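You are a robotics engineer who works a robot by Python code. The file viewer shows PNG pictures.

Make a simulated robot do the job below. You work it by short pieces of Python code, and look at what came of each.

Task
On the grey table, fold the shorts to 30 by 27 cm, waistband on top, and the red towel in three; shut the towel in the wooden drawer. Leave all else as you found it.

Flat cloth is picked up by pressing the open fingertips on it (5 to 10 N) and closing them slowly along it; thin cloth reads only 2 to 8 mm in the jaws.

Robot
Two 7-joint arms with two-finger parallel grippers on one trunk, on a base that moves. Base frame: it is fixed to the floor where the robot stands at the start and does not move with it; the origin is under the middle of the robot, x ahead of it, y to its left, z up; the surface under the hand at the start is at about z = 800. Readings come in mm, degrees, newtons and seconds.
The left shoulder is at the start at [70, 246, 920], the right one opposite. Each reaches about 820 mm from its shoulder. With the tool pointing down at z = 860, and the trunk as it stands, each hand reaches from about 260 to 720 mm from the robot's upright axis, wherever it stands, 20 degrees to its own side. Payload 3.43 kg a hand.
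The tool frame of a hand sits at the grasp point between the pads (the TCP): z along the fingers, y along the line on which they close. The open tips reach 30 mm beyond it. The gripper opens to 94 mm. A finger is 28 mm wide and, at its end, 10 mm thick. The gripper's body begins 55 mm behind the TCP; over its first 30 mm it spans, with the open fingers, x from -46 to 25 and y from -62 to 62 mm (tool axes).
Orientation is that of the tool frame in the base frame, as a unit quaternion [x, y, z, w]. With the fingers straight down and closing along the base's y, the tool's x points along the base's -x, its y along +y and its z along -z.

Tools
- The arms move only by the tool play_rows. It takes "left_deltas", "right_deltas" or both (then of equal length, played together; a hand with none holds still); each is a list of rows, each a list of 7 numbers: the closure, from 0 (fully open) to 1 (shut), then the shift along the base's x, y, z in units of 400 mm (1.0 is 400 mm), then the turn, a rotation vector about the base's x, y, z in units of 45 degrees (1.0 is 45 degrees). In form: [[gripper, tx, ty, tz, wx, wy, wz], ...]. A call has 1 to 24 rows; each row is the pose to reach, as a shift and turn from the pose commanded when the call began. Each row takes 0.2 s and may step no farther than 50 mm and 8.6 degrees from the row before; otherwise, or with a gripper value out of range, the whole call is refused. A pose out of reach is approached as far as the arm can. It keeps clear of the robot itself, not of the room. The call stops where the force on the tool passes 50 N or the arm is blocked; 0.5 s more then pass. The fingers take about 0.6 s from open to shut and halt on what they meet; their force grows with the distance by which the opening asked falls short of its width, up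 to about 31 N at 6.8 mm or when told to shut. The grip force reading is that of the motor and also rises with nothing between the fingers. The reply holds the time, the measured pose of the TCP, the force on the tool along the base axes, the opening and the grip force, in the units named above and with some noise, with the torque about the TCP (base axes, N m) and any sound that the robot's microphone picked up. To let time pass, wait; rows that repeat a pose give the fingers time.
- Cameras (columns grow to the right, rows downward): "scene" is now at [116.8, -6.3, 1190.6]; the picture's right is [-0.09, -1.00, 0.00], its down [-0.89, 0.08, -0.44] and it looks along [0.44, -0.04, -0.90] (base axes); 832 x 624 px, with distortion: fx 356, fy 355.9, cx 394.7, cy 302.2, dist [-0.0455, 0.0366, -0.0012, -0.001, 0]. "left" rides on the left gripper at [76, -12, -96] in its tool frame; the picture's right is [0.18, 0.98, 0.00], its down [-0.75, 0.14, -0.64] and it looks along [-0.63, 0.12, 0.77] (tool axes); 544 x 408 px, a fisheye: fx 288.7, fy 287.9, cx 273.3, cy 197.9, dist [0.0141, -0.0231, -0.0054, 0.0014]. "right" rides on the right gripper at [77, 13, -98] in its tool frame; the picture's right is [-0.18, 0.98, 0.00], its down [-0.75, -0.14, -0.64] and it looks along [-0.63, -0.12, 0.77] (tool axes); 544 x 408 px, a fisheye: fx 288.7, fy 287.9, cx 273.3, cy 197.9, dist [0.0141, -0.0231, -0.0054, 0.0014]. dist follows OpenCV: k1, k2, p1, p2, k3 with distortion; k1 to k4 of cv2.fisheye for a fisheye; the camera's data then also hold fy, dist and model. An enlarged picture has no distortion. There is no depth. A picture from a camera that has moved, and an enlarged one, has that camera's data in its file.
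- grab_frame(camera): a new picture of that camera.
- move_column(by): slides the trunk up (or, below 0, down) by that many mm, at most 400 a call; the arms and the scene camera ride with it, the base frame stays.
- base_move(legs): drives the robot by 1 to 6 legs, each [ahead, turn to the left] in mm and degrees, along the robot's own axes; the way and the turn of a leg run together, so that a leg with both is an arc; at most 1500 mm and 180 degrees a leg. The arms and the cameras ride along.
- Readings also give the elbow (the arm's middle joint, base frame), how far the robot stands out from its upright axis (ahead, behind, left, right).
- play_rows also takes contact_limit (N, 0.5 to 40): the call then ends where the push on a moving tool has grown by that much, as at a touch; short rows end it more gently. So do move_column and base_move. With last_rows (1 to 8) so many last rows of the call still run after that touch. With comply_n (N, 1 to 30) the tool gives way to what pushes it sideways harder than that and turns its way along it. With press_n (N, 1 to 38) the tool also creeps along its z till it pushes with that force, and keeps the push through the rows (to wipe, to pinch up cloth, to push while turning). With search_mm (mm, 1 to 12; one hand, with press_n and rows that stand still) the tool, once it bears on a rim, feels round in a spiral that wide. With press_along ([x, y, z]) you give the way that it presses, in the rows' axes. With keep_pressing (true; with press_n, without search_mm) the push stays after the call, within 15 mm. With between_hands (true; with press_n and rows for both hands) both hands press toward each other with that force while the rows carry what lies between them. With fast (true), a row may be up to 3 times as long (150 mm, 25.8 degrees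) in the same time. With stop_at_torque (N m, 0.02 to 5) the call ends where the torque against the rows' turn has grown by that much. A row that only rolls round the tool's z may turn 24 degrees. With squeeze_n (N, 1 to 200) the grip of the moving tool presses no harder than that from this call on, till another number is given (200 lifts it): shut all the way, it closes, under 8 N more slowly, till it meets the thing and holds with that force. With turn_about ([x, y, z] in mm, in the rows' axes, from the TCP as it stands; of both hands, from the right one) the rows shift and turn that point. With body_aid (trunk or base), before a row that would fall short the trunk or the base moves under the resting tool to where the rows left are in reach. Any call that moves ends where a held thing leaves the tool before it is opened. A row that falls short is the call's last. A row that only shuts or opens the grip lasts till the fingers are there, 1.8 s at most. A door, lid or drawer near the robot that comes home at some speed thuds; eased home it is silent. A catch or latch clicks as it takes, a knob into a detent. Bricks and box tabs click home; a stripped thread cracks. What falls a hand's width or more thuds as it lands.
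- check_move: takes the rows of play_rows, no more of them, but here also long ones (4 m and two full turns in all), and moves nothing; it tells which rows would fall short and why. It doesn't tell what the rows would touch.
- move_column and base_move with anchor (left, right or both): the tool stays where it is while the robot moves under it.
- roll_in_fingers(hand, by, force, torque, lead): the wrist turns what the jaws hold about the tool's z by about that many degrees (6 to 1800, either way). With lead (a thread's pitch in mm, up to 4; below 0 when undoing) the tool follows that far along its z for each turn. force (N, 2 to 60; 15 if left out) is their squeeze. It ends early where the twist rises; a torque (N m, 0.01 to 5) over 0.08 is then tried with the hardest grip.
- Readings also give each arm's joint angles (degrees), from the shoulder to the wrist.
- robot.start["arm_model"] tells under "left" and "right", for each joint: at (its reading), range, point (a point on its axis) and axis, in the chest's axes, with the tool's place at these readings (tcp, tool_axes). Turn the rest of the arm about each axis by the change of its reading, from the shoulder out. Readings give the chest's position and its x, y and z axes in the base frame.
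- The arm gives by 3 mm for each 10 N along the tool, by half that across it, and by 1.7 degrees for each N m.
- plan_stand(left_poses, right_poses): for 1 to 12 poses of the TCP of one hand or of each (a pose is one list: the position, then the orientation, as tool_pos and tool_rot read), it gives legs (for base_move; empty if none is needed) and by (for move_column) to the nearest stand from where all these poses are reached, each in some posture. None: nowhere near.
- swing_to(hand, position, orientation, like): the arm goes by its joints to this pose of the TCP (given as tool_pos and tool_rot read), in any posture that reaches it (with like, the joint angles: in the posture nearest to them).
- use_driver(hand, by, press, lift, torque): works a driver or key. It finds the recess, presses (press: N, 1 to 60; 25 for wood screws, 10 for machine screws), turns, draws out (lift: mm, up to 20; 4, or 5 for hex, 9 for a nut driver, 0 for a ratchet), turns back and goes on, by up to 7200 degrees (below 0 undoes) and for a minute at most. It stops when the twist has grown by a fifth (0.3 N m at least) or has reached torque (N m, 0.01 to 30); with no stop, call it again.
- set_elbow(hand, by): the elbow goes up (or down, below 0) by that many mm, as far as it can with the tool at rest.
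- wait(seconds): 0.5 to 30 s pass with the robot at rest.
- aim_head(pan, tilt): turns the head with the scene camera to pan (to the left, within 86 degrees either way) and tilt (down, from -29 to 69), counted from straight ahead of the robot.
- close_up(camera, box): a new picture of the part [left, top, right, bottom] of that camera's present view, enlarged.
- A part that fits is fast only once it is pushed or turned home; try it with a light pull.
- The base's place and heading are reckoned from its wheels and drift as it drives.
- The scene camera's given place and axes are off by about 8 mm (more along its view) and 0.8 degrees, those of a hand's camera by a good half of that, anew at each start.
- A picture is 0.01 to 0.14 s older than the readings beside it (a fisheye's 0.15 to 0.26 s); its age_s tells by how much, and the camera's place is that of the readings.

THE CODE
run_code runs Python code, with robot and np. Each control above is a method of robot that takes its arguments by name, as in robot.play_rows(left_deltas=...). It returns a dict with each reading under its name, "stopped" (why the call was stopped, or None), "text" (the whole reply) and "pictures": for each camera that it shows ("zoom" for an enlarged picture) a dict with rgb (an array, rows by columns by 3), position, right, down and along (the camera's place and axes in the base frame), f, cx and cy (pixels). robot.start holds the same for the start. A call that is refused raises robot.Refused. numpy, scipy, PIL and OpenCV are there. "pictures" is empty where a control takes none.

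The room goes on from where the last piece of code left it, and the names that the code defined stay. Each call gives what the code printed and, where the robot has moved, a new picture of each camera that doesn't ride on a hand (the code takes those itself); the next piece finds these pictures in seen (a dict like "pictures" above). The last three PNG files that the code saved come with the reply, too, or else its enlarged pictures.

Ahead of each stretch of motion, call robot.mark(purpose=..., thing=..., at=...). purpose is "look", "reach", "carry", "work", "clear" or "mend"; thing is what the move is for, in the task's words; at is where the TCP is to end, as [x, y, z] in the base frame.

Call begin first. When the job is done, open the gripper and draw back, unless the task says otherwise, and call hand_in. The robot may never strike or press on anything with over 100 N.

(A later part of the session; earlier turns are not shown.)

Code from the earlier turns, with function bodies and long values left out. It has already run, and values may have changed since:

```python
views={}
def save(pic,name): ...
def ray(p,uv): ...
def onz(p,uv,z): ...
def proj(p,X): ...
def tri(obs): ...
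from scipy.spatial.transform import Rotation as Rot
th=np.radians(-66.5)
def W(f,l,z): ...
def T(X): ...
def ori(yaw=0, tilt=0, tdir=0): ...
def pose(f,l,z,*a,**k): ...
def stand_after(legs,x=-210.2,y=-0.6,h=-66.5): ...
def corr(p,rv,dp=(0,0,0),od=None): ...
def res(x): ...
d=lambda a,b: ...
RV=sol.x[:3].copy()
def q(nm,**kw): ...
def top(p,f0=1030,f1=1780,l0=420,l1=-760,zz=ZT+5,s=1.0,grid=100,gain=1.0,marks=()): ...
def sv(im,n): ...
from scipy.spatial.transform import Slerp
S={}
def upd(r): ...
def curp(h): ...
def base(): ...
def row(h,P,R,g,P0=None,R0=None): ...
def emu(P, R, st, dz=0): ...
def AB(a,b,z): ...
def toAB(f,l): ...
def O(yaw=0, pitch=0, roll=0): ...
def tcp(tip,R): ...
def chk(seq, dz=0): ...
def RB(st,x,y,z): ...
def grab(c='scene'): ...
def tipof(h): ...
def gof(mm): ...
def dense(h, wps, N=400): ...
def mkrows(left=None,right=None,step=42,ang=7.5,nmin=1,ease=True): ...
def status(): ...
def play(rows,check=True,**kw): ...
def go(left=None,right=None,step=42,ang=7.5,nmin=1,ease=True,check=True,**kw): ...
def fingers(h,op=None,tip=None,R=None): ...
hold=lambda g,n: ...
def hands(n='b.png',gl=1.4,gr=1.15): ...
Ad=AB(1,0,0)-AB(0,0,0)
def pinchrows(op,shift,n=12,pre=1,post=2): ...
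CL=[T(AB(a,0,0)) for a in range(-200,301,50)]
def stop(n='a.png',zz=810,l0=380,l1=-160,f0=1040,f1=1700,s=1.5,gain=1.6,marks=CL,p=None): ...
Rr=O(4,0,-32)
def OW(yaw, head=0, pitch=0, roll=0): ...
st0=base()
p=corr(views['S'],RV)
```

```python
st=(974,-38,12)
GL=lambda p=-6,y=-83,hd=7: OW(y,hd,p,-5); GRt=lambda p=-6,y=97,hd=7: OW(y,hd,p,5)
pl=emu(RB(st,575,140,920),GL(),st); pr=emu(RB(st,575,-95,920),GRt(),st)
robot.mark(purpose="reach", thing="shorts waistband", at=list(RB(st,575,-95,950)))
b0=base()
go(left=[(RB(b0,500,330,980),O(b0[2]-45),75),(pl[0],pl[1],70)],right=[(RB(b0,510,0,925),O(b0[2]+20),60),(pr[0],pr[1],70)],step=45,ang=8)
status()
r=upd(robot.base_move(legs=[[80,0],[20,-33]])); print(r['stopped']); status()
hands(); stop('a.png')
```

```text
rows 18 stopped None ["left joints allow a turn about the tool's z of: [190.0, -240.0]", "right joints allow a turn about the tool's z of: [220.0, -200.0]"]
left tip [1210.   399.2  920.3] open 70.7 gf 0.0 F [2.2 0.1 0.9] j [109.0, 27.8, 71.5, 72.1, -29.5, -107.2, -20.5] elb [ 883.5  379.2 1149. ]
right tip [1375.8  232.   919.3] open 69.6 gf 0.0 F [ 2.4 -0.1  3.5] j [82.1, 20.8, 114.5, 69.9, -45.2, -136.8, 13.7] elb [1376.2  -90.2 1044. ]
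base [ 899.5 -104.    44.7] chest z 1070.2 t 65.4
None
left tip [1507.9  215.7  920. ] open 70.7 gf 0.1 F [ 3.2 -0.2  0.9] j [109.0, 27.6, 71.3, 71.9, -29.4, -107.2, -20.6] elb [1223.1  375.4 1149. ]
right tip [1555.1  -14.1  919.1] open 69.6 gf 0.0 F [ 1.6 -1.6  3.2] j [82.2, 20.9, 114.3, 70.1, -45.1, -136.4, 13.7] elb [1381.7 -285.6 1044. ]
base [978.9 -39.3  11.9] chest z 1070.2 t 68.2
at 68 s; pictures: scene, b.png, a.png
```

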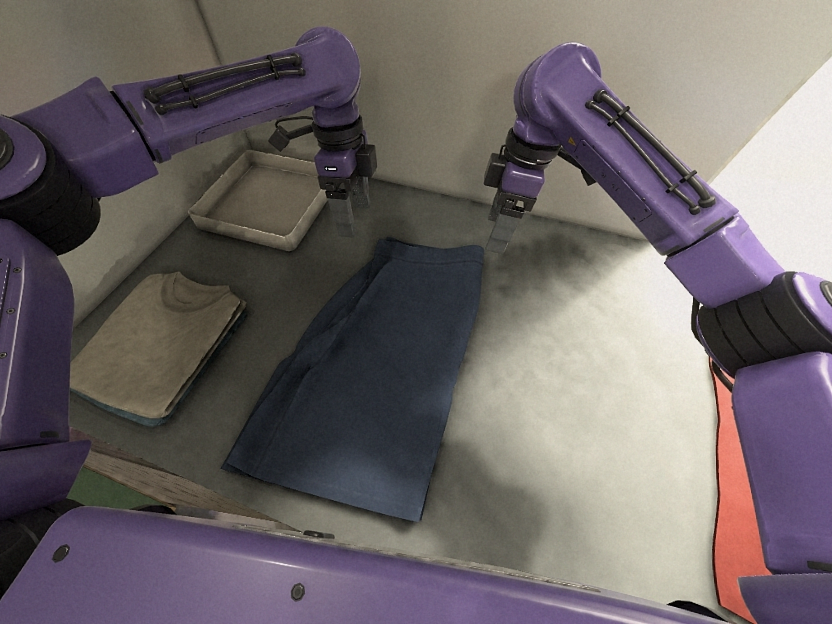

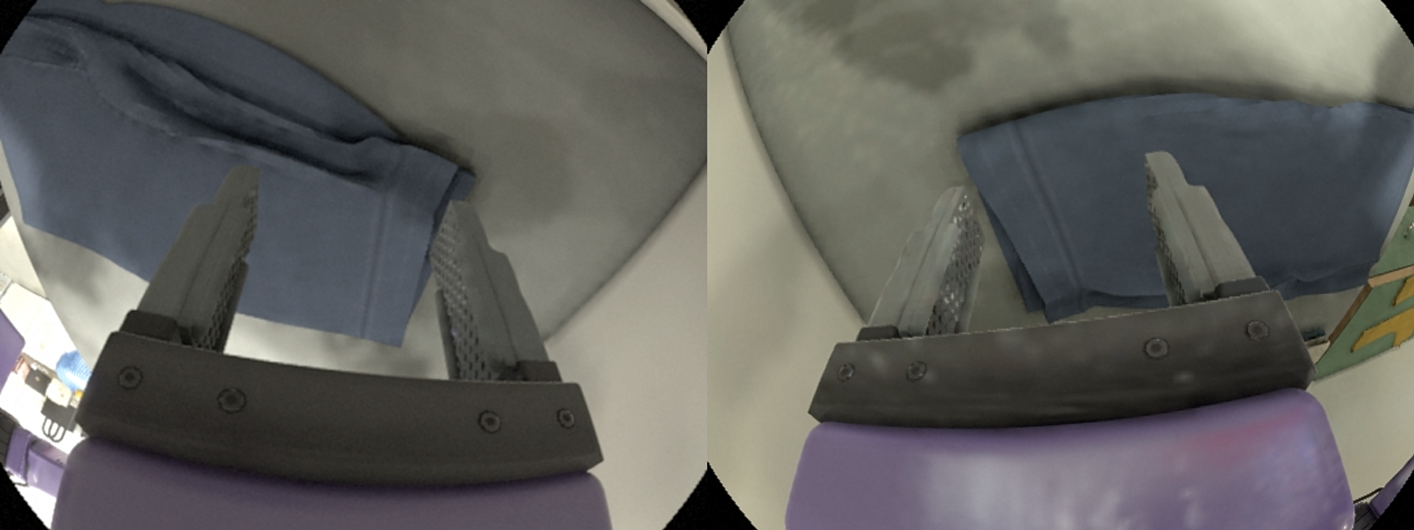

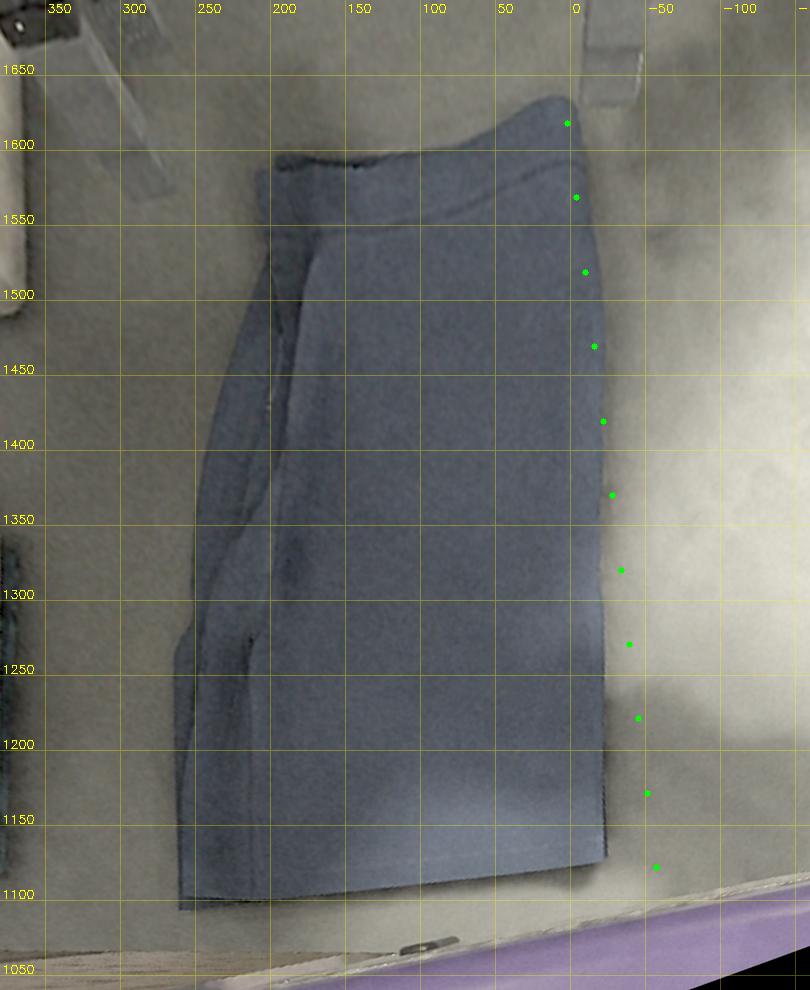

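```python
L_,R_,S_=views['L'],views['R'],corr(views['S'],RV)
sv(np.hstack([top(L_,gain=1.8,zz=803,f0=1480,f1=1680,l0=240,l1=-40,s=2.5,grid=20),top(R_,gain=1.6,zz=803,f0=1480,f1=1680,l0=240,l1=-40,s=2.5,grid=20)]),'a.png')
zz=robot.close_up(camera='scene',box=[360,215,500,300])['pictures']['zoom']
sv((255*(np.asarray(zz['rgb'])/255.)**(1/1.8)).astype(np.uint8),'c.png')
k=1/1.3
print('fold corner',[ (T(X),e) for X,e in [tri([(L_,(402*k,346*k)),(R_,((958-707)*k,138*k)),(S_,(481,246))])]])
print('top seam corner',[ (T(X),e) for X,e in [tri([(L_,(459*k,166*k)),(R_,((1049-707)*k,322*k)),(S_,(378,240))])]])
print('bottom seam corner',[ (T(X),e) for X,e in [tri([(L_,(475*k,176*k)),(R_,((1027-707)*k,312*k))])]])
```

```text
fold corner [(array([1611.6,   -1.6,  829.8]), [array([-0.7, -0.2]), array([-3.3,  6.7]), array([1.5, 2.2])])]
top seam corner [(array([1569.7,  202.2,  821.8]), [array([-2.3, -2.9]), array([-1.5,  2.3]), array([1.4, 0.5])])]
bottom seam corner [(array([1589.2,  192.4,  810.8]), [array([-1.5, -0.6]), array([-1. ,  0.5])])]
at 68 s; pictures: a.png, c.png
```

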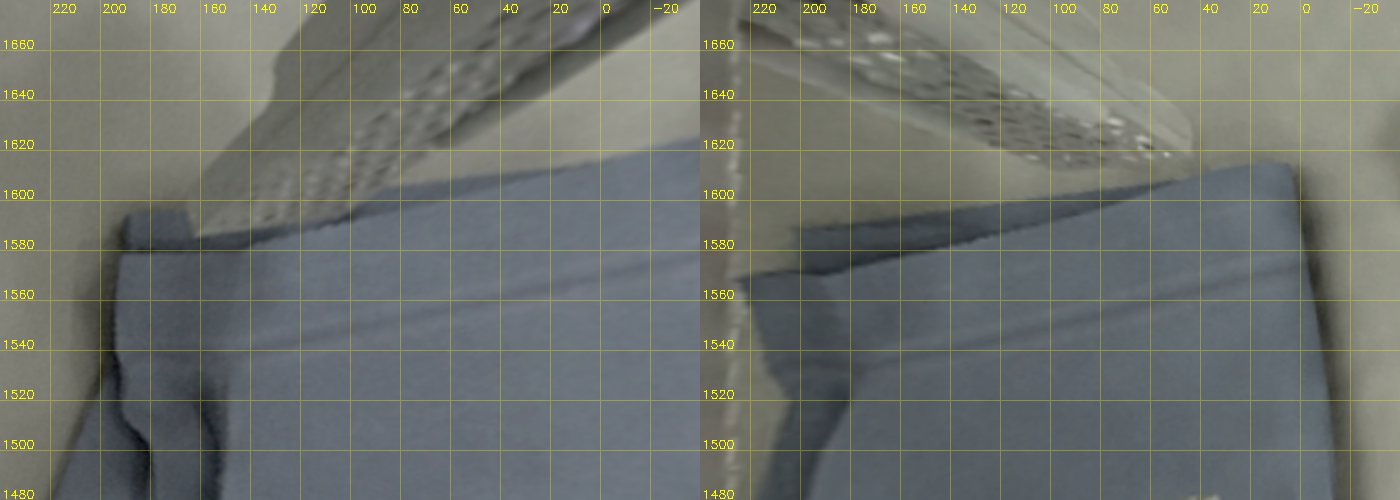

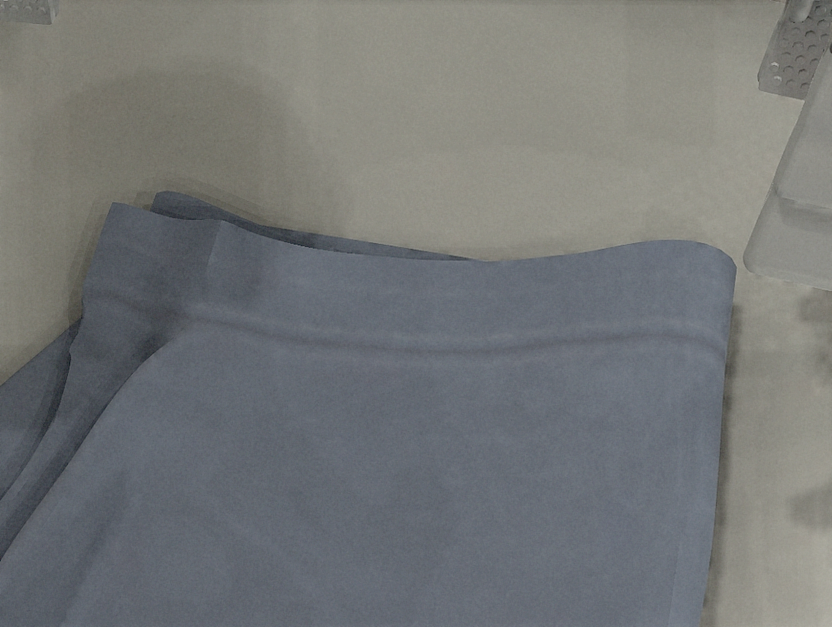

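```python
GL=lambda p=-5,y=-83,hd=7,r=2.5: OW(y,hd,p,-r); GRt=lambda p=-5,y=97,hd=7,r=2.5: OW(y,hd,p,r)
robot.mark(purpose="reach", thing="shorts waistband", at=list(W(1572,163,834)))
go(left=[(W(1558,175,880),GL(),68),(W(1573,163,838),GL(),66)],right=[(W(1580,15,880),GRt(),68),(W(1587,28,838),GRt(),66)],step=35)
status(); hands()
sv(np.hstack([top(views['L'],gain=1.8,zz=803,f0=1480,f1=1680,l0=240,l1=-40,s=2.5,grid=20,marks=fingers('left')),top(views['R'],gain=1.6,zz=803,f0=1480,f1=1680,l0=240,l1=-40,s=2.5,grid=20,marks=fingers('right'))]),'a.png')
```

```text
rows 5 stopped None ["left joints allow a turn about the tool's z of: [150.0, -220.0]", "right joints allow a turn about the tool's z of: [180.0, -170.0]"]
left tip [1573.1  163.1  837.6] open 65.5 gf 0.1 F [ 3.4 -0.7  0.9] j [97.3, 6.7, 69.1, 44.4, -33.8, -102.0, -28.8] elb [1274.8  281.  1096. ]
right tip [1587.1   28.1  837.6] open 66.6 gf 0.2 F [ 1.6 -0.9  2.8] j [77.1, 7.3, 114.7, 50.7, -65.1, -125.9, -1.4] elb [1374. -218. 1017.]
base [979.  -39.2  12. ] chest z 1069.9 t 70.0
at 70 s; pictures: scene, b.png, a.png
```

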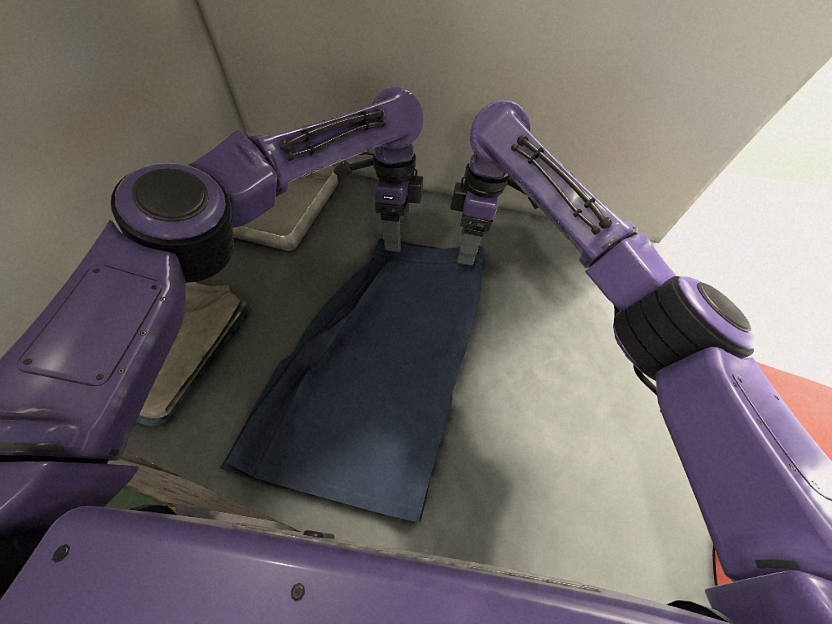

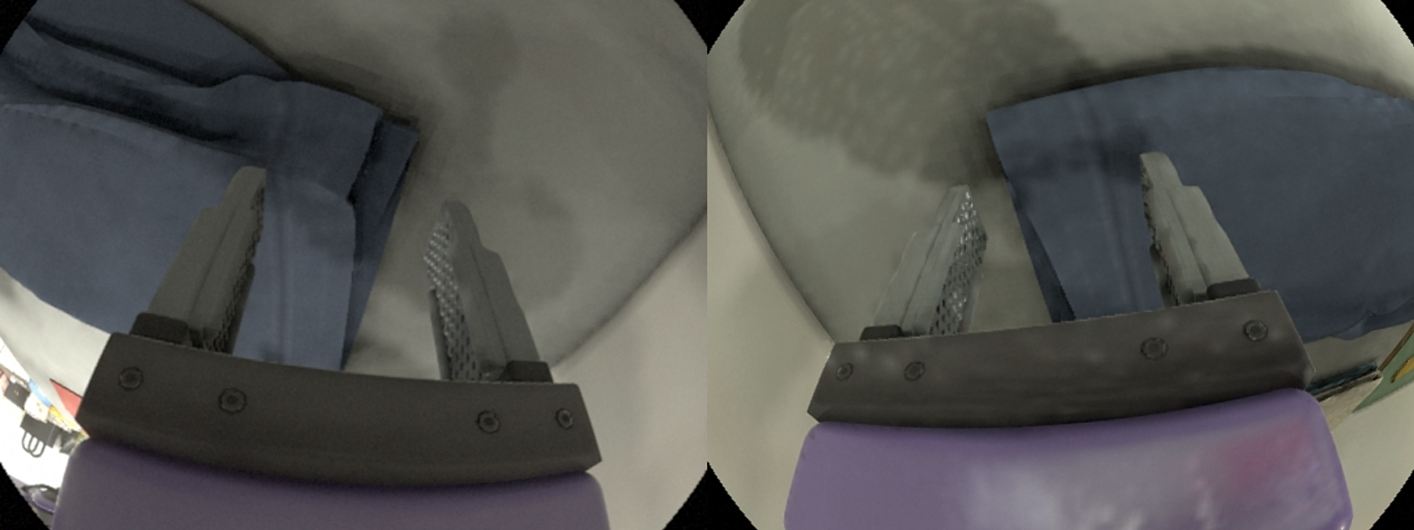

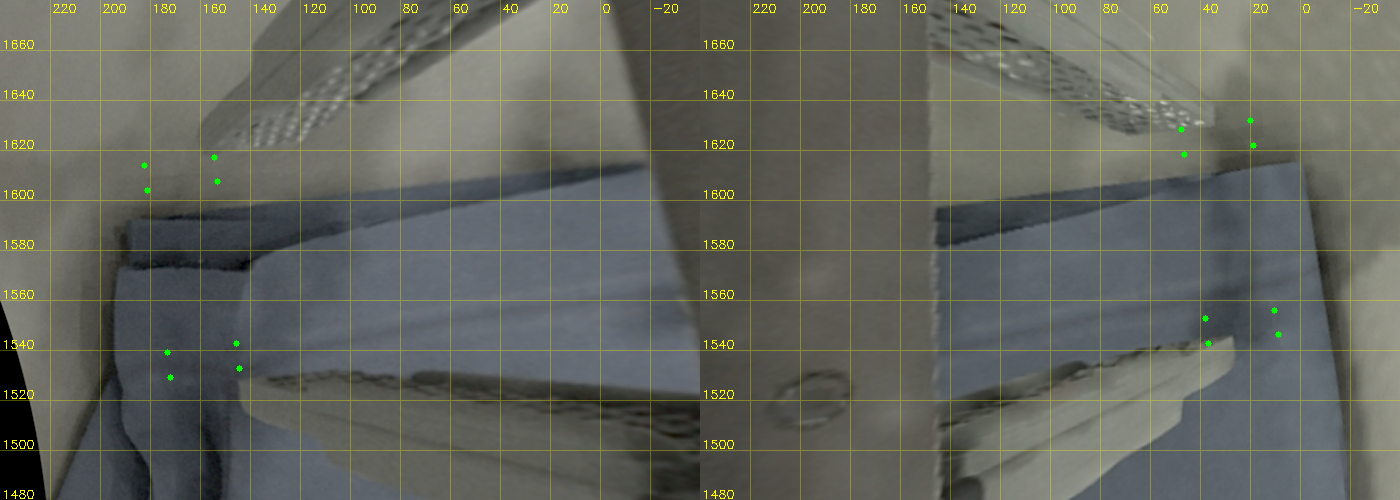

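```python
go(left=[(W(1568,163,809),GL(),68)],right=[(W(1584,30,809),GRt(),68)],step=16)
r=play(dict(left_deltas=hold(68,7),right_deltas=hold(68,7)),check=False,press_n=9,press_along=[0,0,-1],keep_pressing=True)
status(); print(S['left_moment'],S['right_moment']); hands()
```

```text
rows 2 stopped None ["left joints allow a turn about the tool's z of: [150.0, -220.0]", "right joints allow a turn about the tool's z of: [180.0, -170.0]"]
rows 7 stopped None ["left joints allow a turn about the tool's z of: [150.0, -220.0]", "right joints allow a turn about the tool's z of: [180.0, -170.0]"]
left tip [1568.   162.9  803.4] open 67.3 gf 0.1 F [1.6 0.3 8.4] j [95.1, 7.4, 66.9, 46.7, -36.8, -96.2, -30.3] elb [1274.5  285.5 1084. ]
right tip [1583.2   29.9  804. ] open 67.7 gf 0.6 F [ 3.8 -0.2  5.2] j [74.5, 7.4, 112.6, 50.8, -68.7, -120.2, -4.7] elb [1371.4 -219.  1003. ]
base [979.  -39.2  12. ] chest z 1069.9 t 73.0
[0.36, -0.02, 0.05] [0.19, -0.02, -0.01]
at 73 s; pictures: scene, b.png
```

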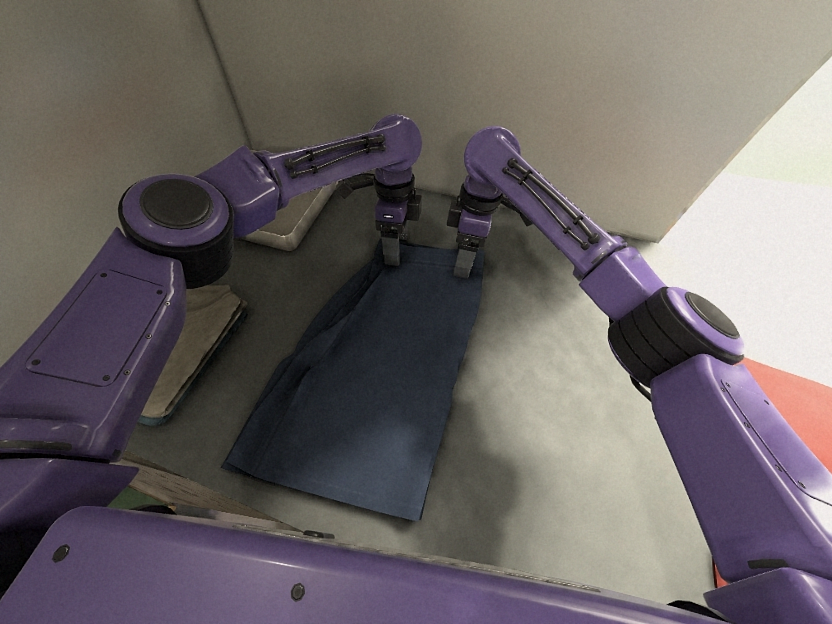

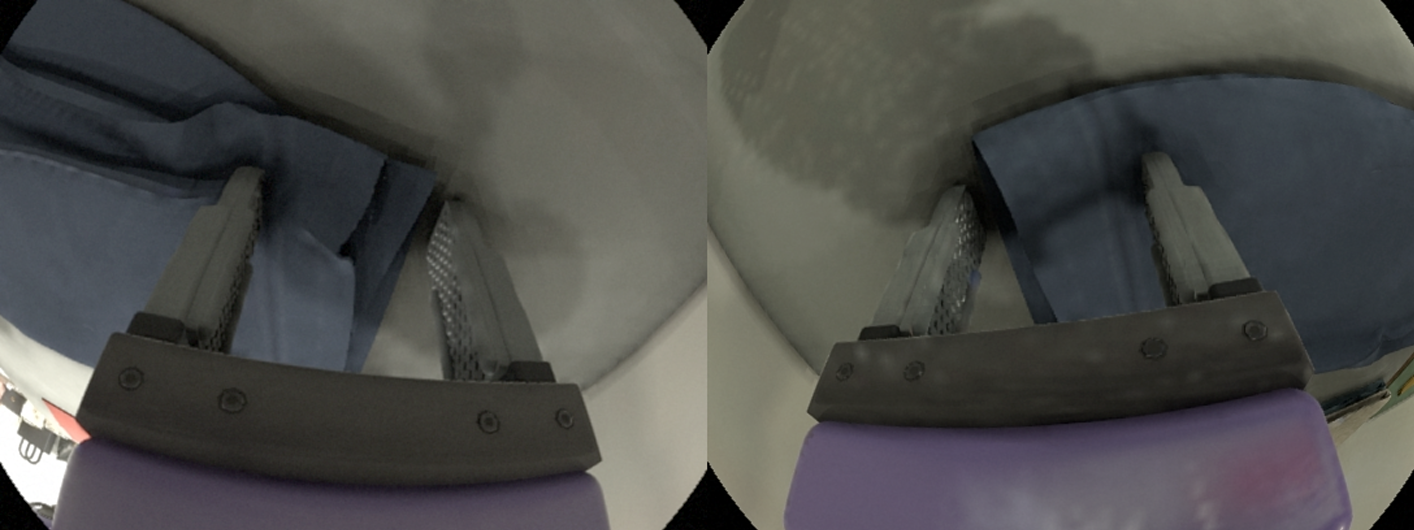

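```python
def pinch2(h,op,shift,Rend,n=13,pre=3,post=3):
    P0,R0=curp(h);t0=tipof(h);sl=Slerp([0,1],Rot.concatenate([R0,Rend]))
    rows=[[gof(op),0,0,0,0,0,0]]*pre
    for i in range(1,n+1):
        R=sl(i/n);rows.append(row(h,tcp(t0+np.asarray(shift)*i/n,R),R,gof(op*(1-i/n))))
    return rows+[rows[-1]]*post
robot.mark(purpose="work", thing="shorts waistband", at=list(curp('left')[0]-Ad*28))
r=play(dict(left_deltas=pinch2('left',68,-Ad*29,GL(-9)),right_deltas=pinch2('right',68,-Ad*29,GRt(-9))),check=False,press_n=9,press_along=[0,0,-1])
status(); hands()
```

```text
rows 19 stopped None ["left joints allow a turn about the tool's z of: [160.0, -230.0]", "right joints allow a turn about the tool's z of: [220.0, -180.0]"]
left tip [1541.6  158.3  804.5] open 8.9 gf 18.8 F [ 9.  -2.3  8.7] j [96.8, 10.2, 66.0, 53.2, -33.2, -98.4, -27.0] elb [1270.7  299.1 1092. ]
right tip [1556.9   27.1  803.8] open 11.5 gf 27.7 F [5.7 1.4 9.4] j [73.9, 10.6, 110.8, 57.2, -61.8, -123.3, 1.0] elb [1373.1 -235.   999.9]
base [979.1 -39.3  12. ] chest z 1069.9 t 77.0
at 77 s; pictures: scene, b.png
```

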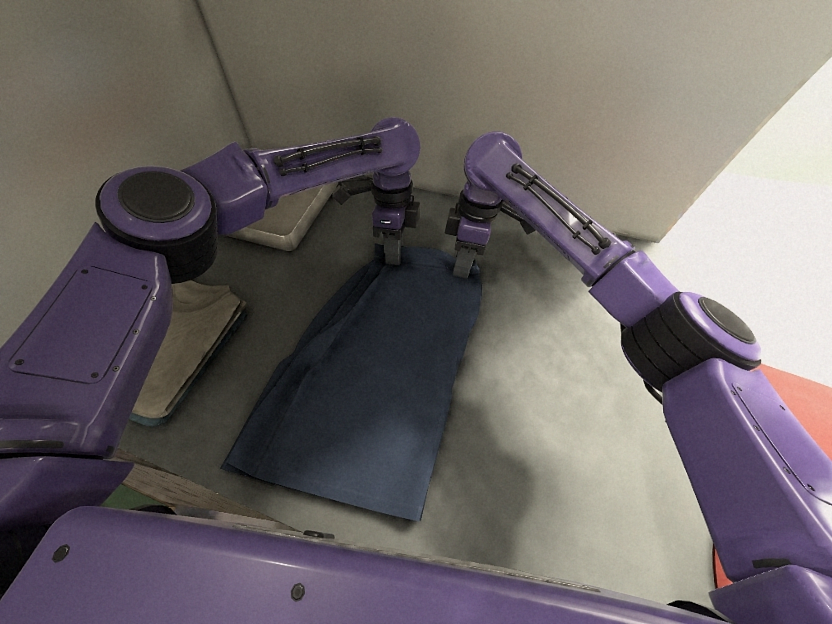

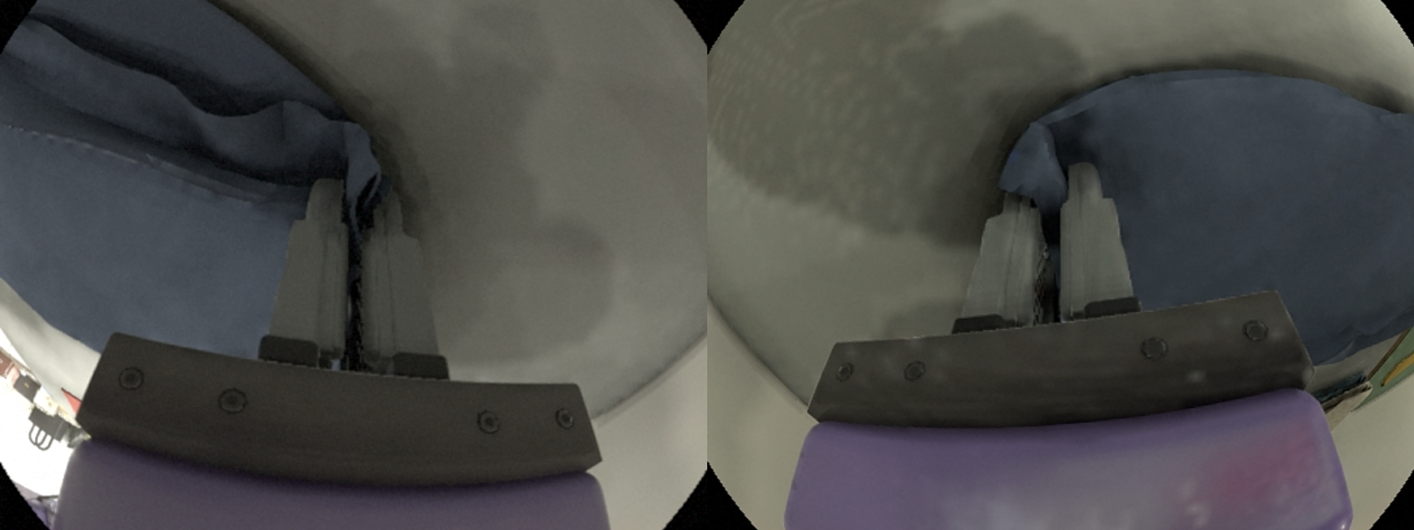

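```python
robot.mark(purpose="work", thing="shorts waistband", at=list(W(1482,166,950)))
go(left=[(W(1526,160,860),GL(-4),0),(W(1482,166,920),GL(8,-86,4),0)],right=[(W(1540,28,860),GRt(-4),0),(W(1491,34,920),GRt(8,94,4),0)],step=25)
status(); hands()
```

```text
rows 7 stopped None ["left joints allow a turn about the tool's z of: [200.0, -240.0]", "right joints allow a turn about the tool's z of: [210.0, -220.0]"]
left tip [1479.3  166.9  915.2] open 7.8 gf 15.6 F [ 3.9 -2.3 -1. ] j [117.7, 31.8, 66.1, 95.8, -46.3, -87.0, -14.2] elb [1197.2  391.  1180. ]
right tip [1489.5   33.3  916.5] open 11.1 gf 27.4 F [ 1.9 -0.3  2.8] j [84.8, 22.7, 106.3, 93.2, -57.0, -125.2, 29.9] elb [1381.7 -293.3 1053. ]
base [979.1 -39.3  12. ] chest z 1070.0 t 78.9
at 79 s; pictures: scene, b.png
```

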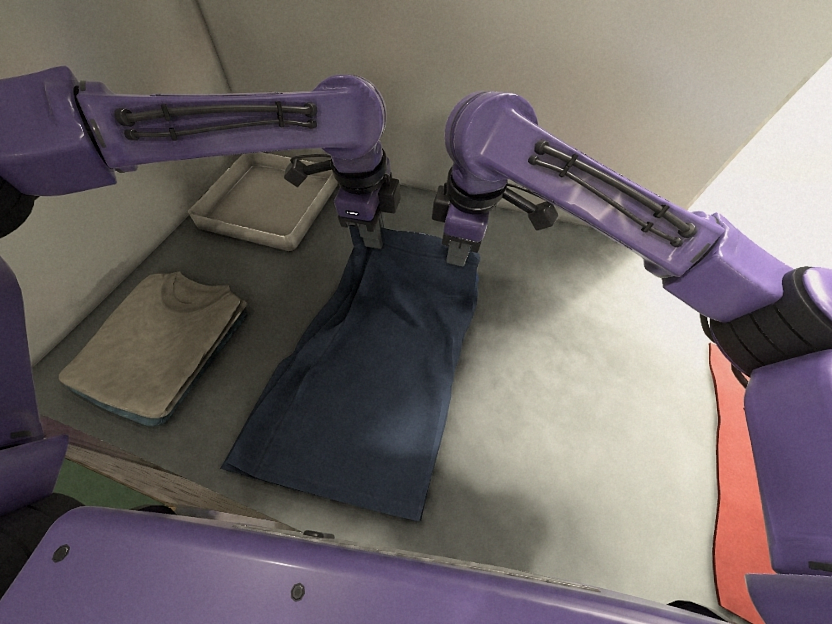

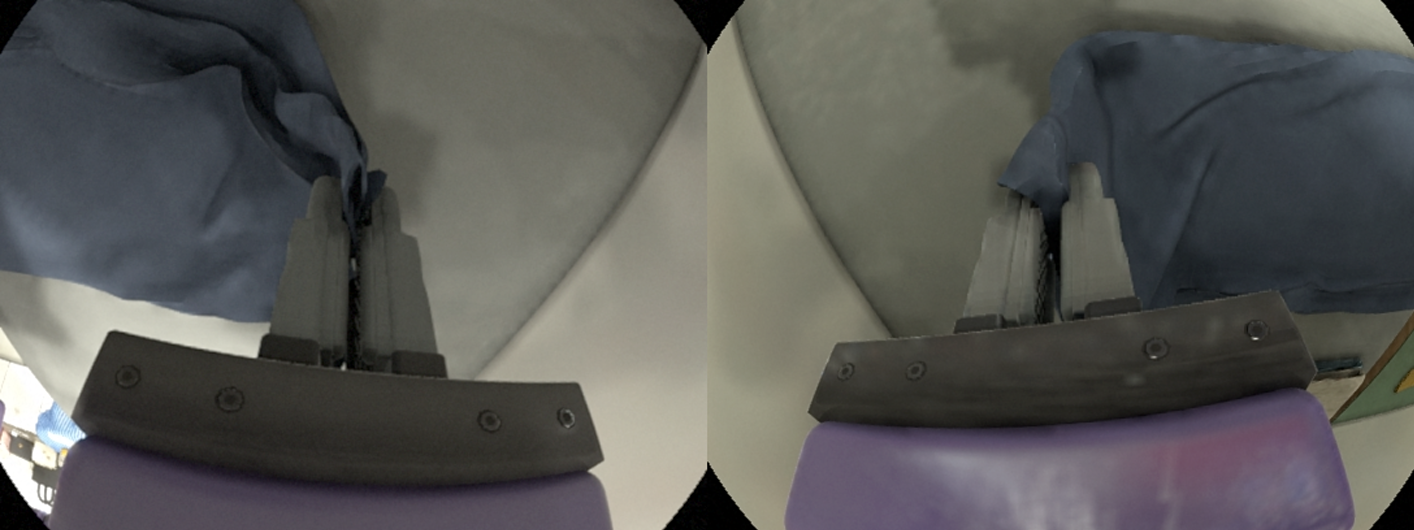

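```python
robot.mark(purpose="work", thing="shorts waistband", at=list(W(1260,140,945)))
r=upd(robot.base_move(legs=[[-220,3]])); print(r['stopped']); status()
hands(); stop('a.png')
```

```text
None
left tip [1262.1  141.7  914.6] open 7.8 gf 16.0 F [ 3.9 -0.7 -1. ] j [117.6, 31.7, 66.1, 95.7, -46.2, -87.1, -14.3] elb [ 969.6  351.5 1180. ]
right tip [1278.2    8.6  916.3] open 11.1 gf 27.6 F [ 1.5 -0.6  2.2] j [84.9, 22.7, 106.2, 93.2, -56.9, -125.2, 29.9] elb [1185.7 -322.6 1053. ]
base [767.8 -85.3  14.3] chest z 1070.0 t 81.2
at 81 s; pictures: scene, b.png, a.png
```

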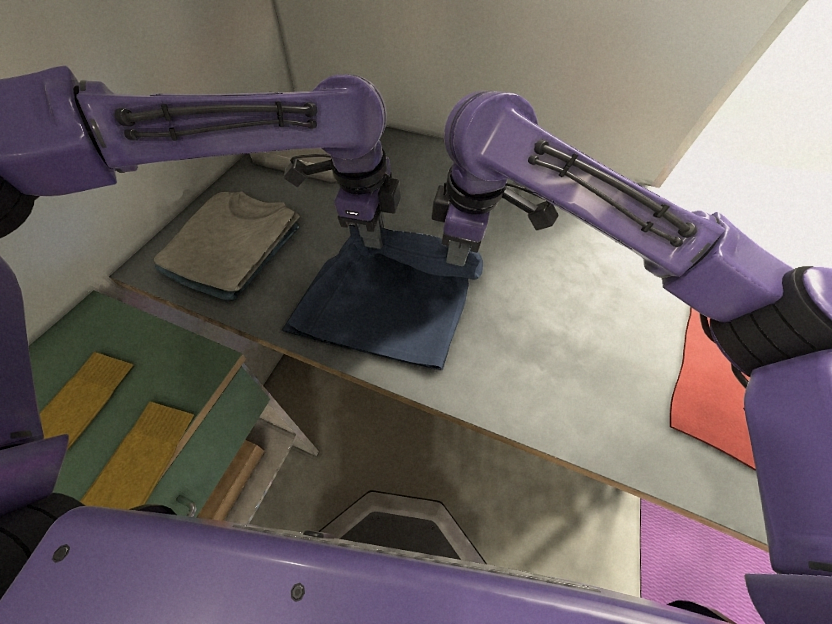

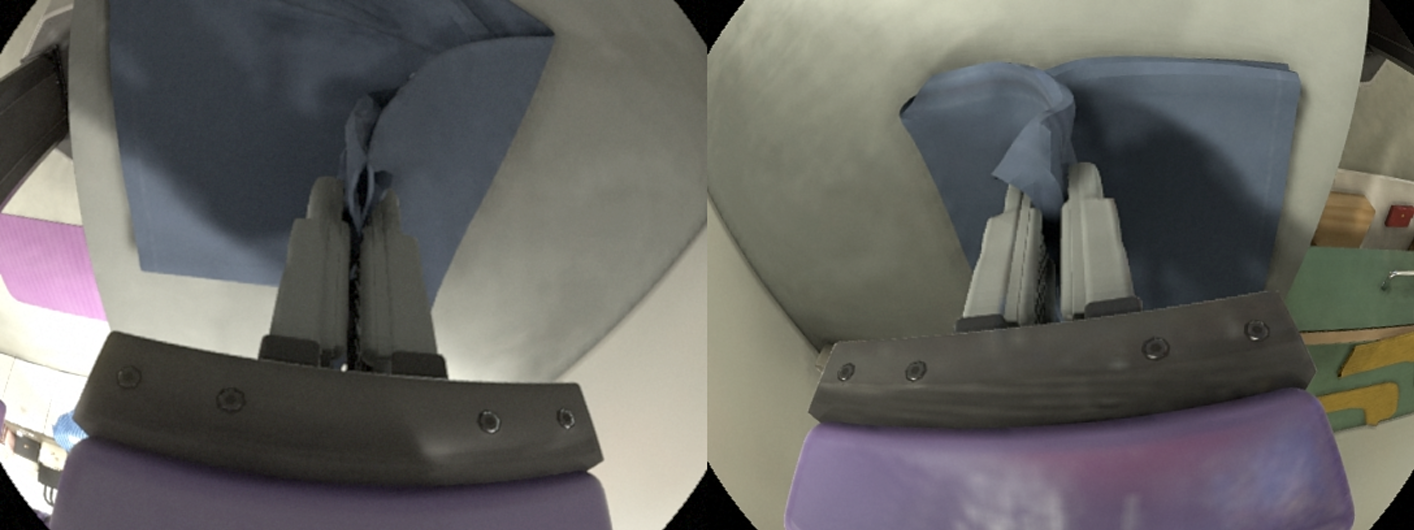

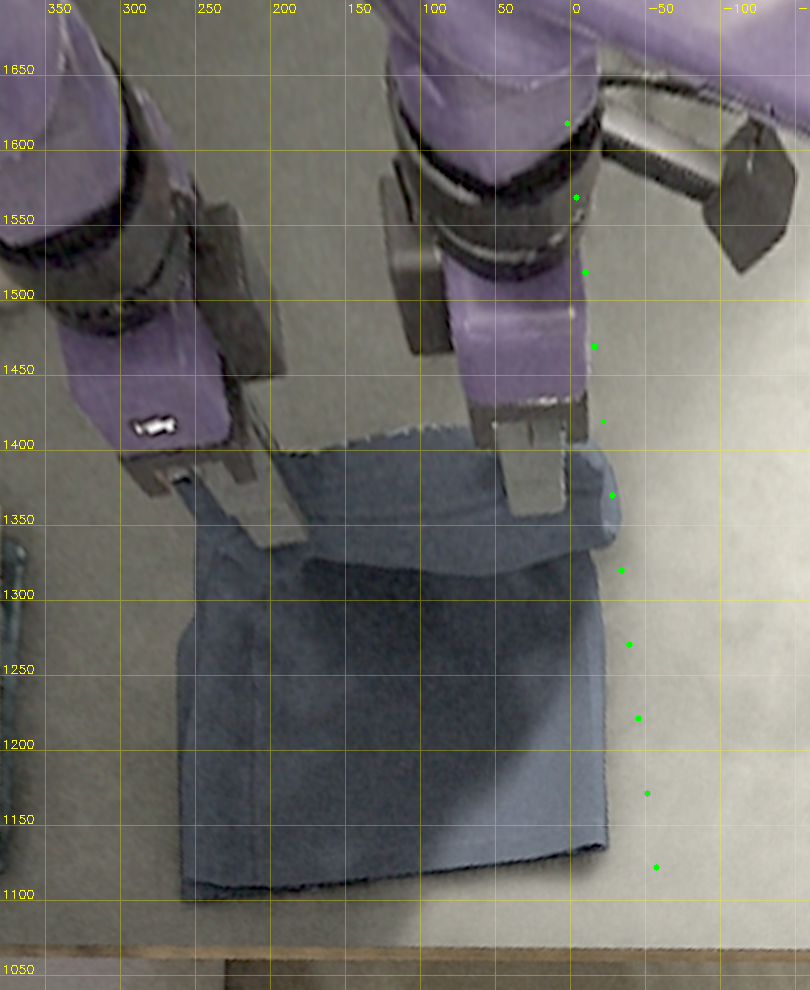

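```python
EL=lambda p=35,r=2.5: OW(-91,-1,p,-r); ER=lambda p=35,r=2.5: OW(89,-1,p,r)
robot.mark(purpose="work", thing="shorts waistband", at=list(tcp(W(1200,146,836),EL())))
go(left=[(W(1222,145,880),EL(22),0),(W(1200,146,836),EL(35),0)],right=[(W(1226,11,880),ER(22),0),(W(1197,11,836),ER(35),0)],step=24,ang=6)
status(); hands()
def htop(n='a.png',zl=812,f0=1060,f1=1440,l0=300,l1=-80,s=1.8):
    sv(np.hstack([top(views['L'],gain=1.8,zz=zl,f0=f0,f1=f1,l0=l0,l1=l1,s=s,grid=20),top(views['R'],gain=1.6,zz=zl,f0=f0,f1=f1,l0=l0,l1=l1,s=s,grid=20)]),n)
htop(); stop('c.png',zz=812,f1=1500)
```

```text
rows 7 stopped None ["left joints allow a turn about the tool's z of: [250.0, -170.0]", "right joints allow a turn about the tool's z of: [100.0, -240.0]"]
left tip [1199.4  145.7  836.3] open 7.8 gf 15.6 F [ 3.6 -1.  -0.9] j [112.7, 52.3, 57.4, 133.1, -107.7, -65.2, 6.7] elb [ 901.8  421.4 1129. ]
right tip [1196.5   11.   836.7] open 11.1 gf 26.8 F [3.4 1.5 3.3] j [83.4, 20.4, 86.1, 120.6, -87.1, -125.5, 68.1] elb [1184.2 -311.  1034. ]
base [767.8 -85.3  14.3] chest z 1068.0 t 83.1
at 83 s; pictures: scene, b.png, a.png, c.png
```

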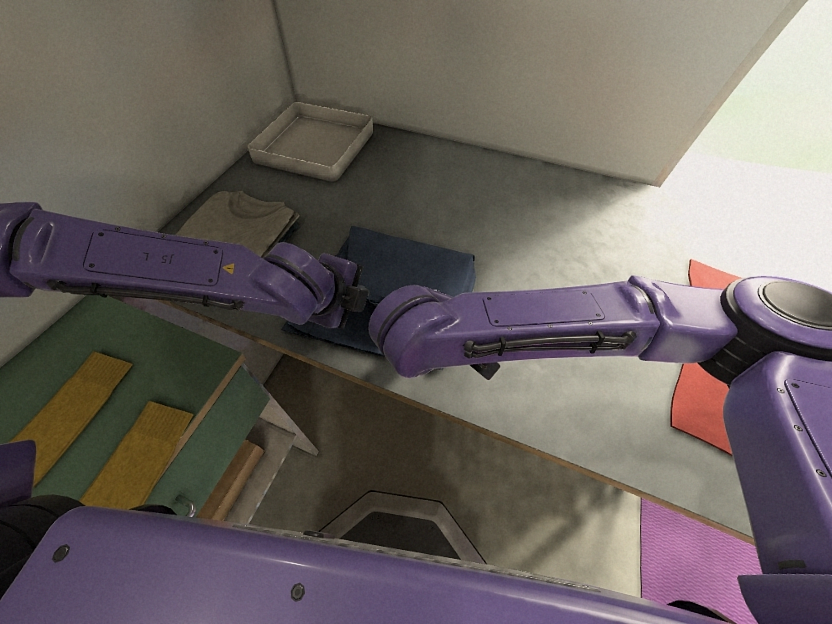

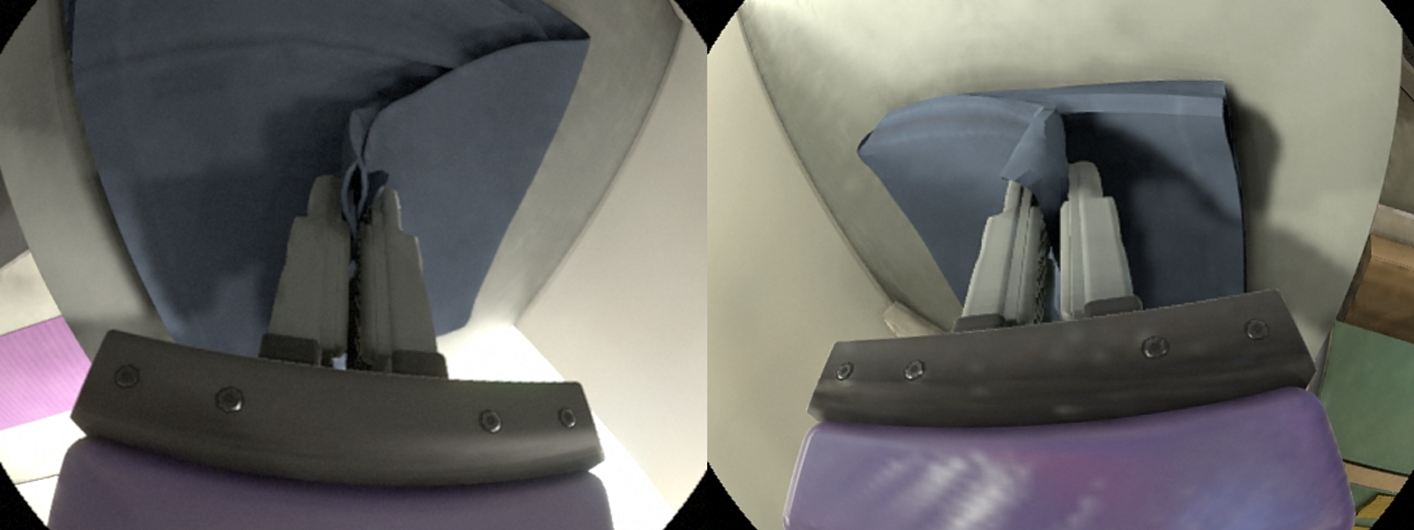

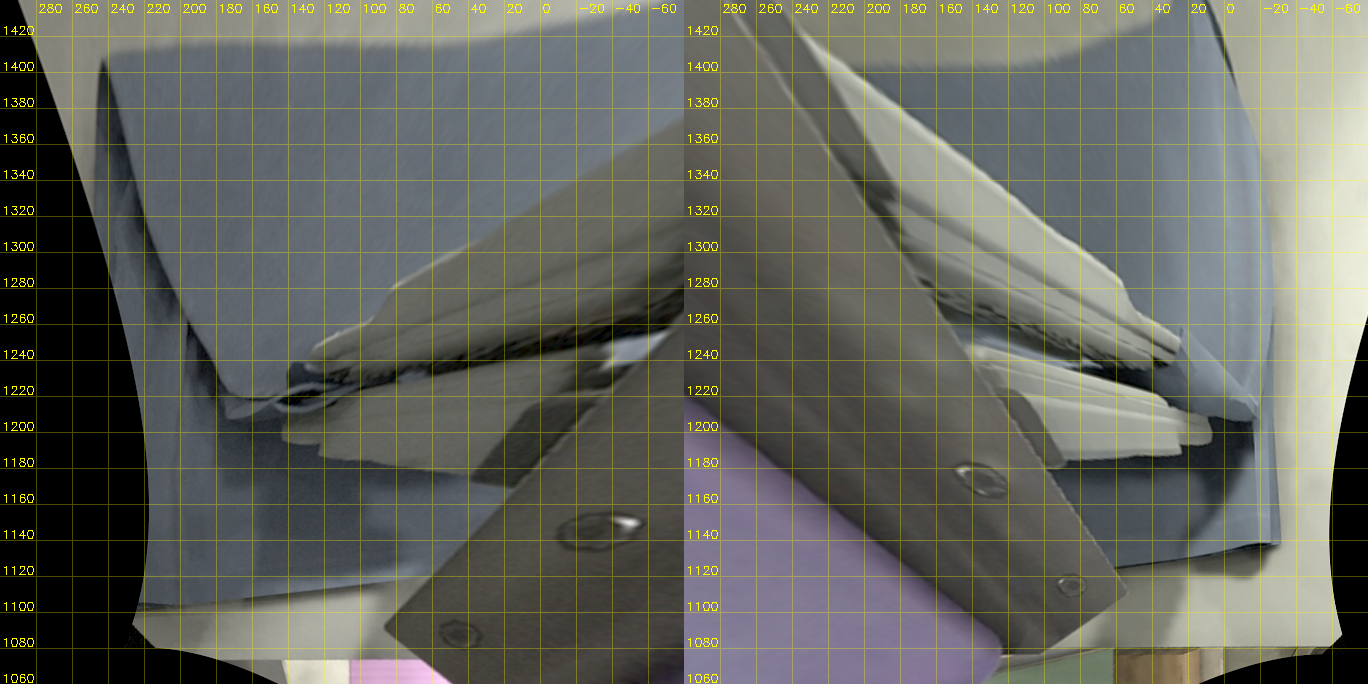

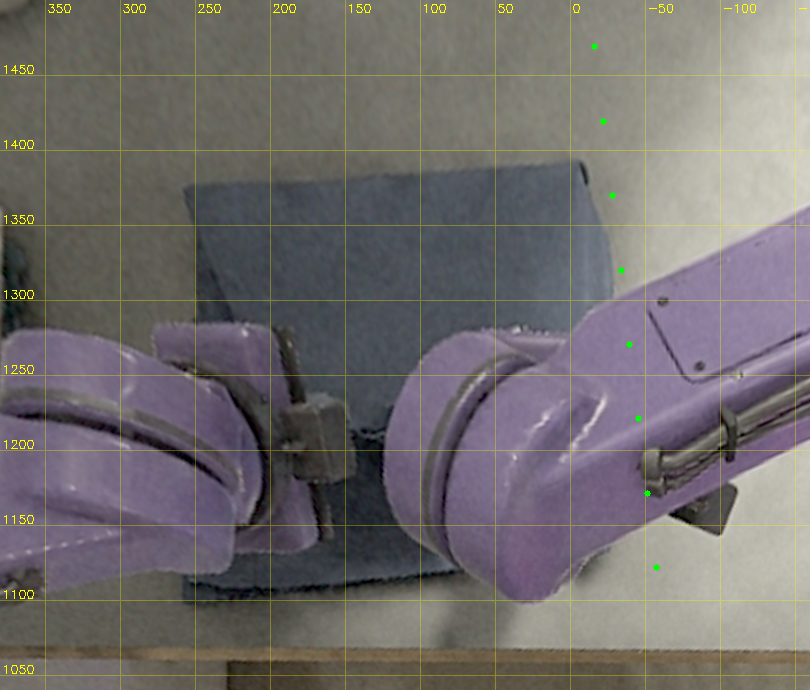

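```python
EL=lambda p=35,r=2.5: OW(-93,-3,p,-r); ER=lambda p=35,r=2.5: OW(87,-3,p,r)
robot.mark(purpose="work", thing="shorts waistband", at=list(tcp(W(1177,141,829),EL())))
go(left=[(W(1177,141,829),EL(35),0)],right=[(W(1167,6,829),ER(35),0)],step=12,ang=6)
status(); hands()
htop(); stop('c.png',zz=812,f1=1500)
```

```text
rows 4 stopped None ["left joints allow a turn about the tool's z of: [250.0, -170.0]", "right joints allow a turn about the tool's z of: [90.0, -250.0]"]
left tip [1177.2  141.5  828.8] open 7.8 gf 16.1 F [ 3.6 -0.9 -2.1] j [111.8, 54.4, 55.5, 137.2, -112.3, -65.3, 8.2] elb [ 893.4  427.2 1127. ]
right tip [1167.4    6.4  828.7] open 11.1 gf 26.7 F [3.4 0.9 3.3] j [84.2, 17.6, 82.7, 123.0, -83.9, -129.2, 78.8] elb [1183.9 -296.7 1040. ]
base [767.8 -85.3  14.3] chest z 1072.4 t 84.4
at 84 s; pictures: scene, b.png, a.png, c.png
```

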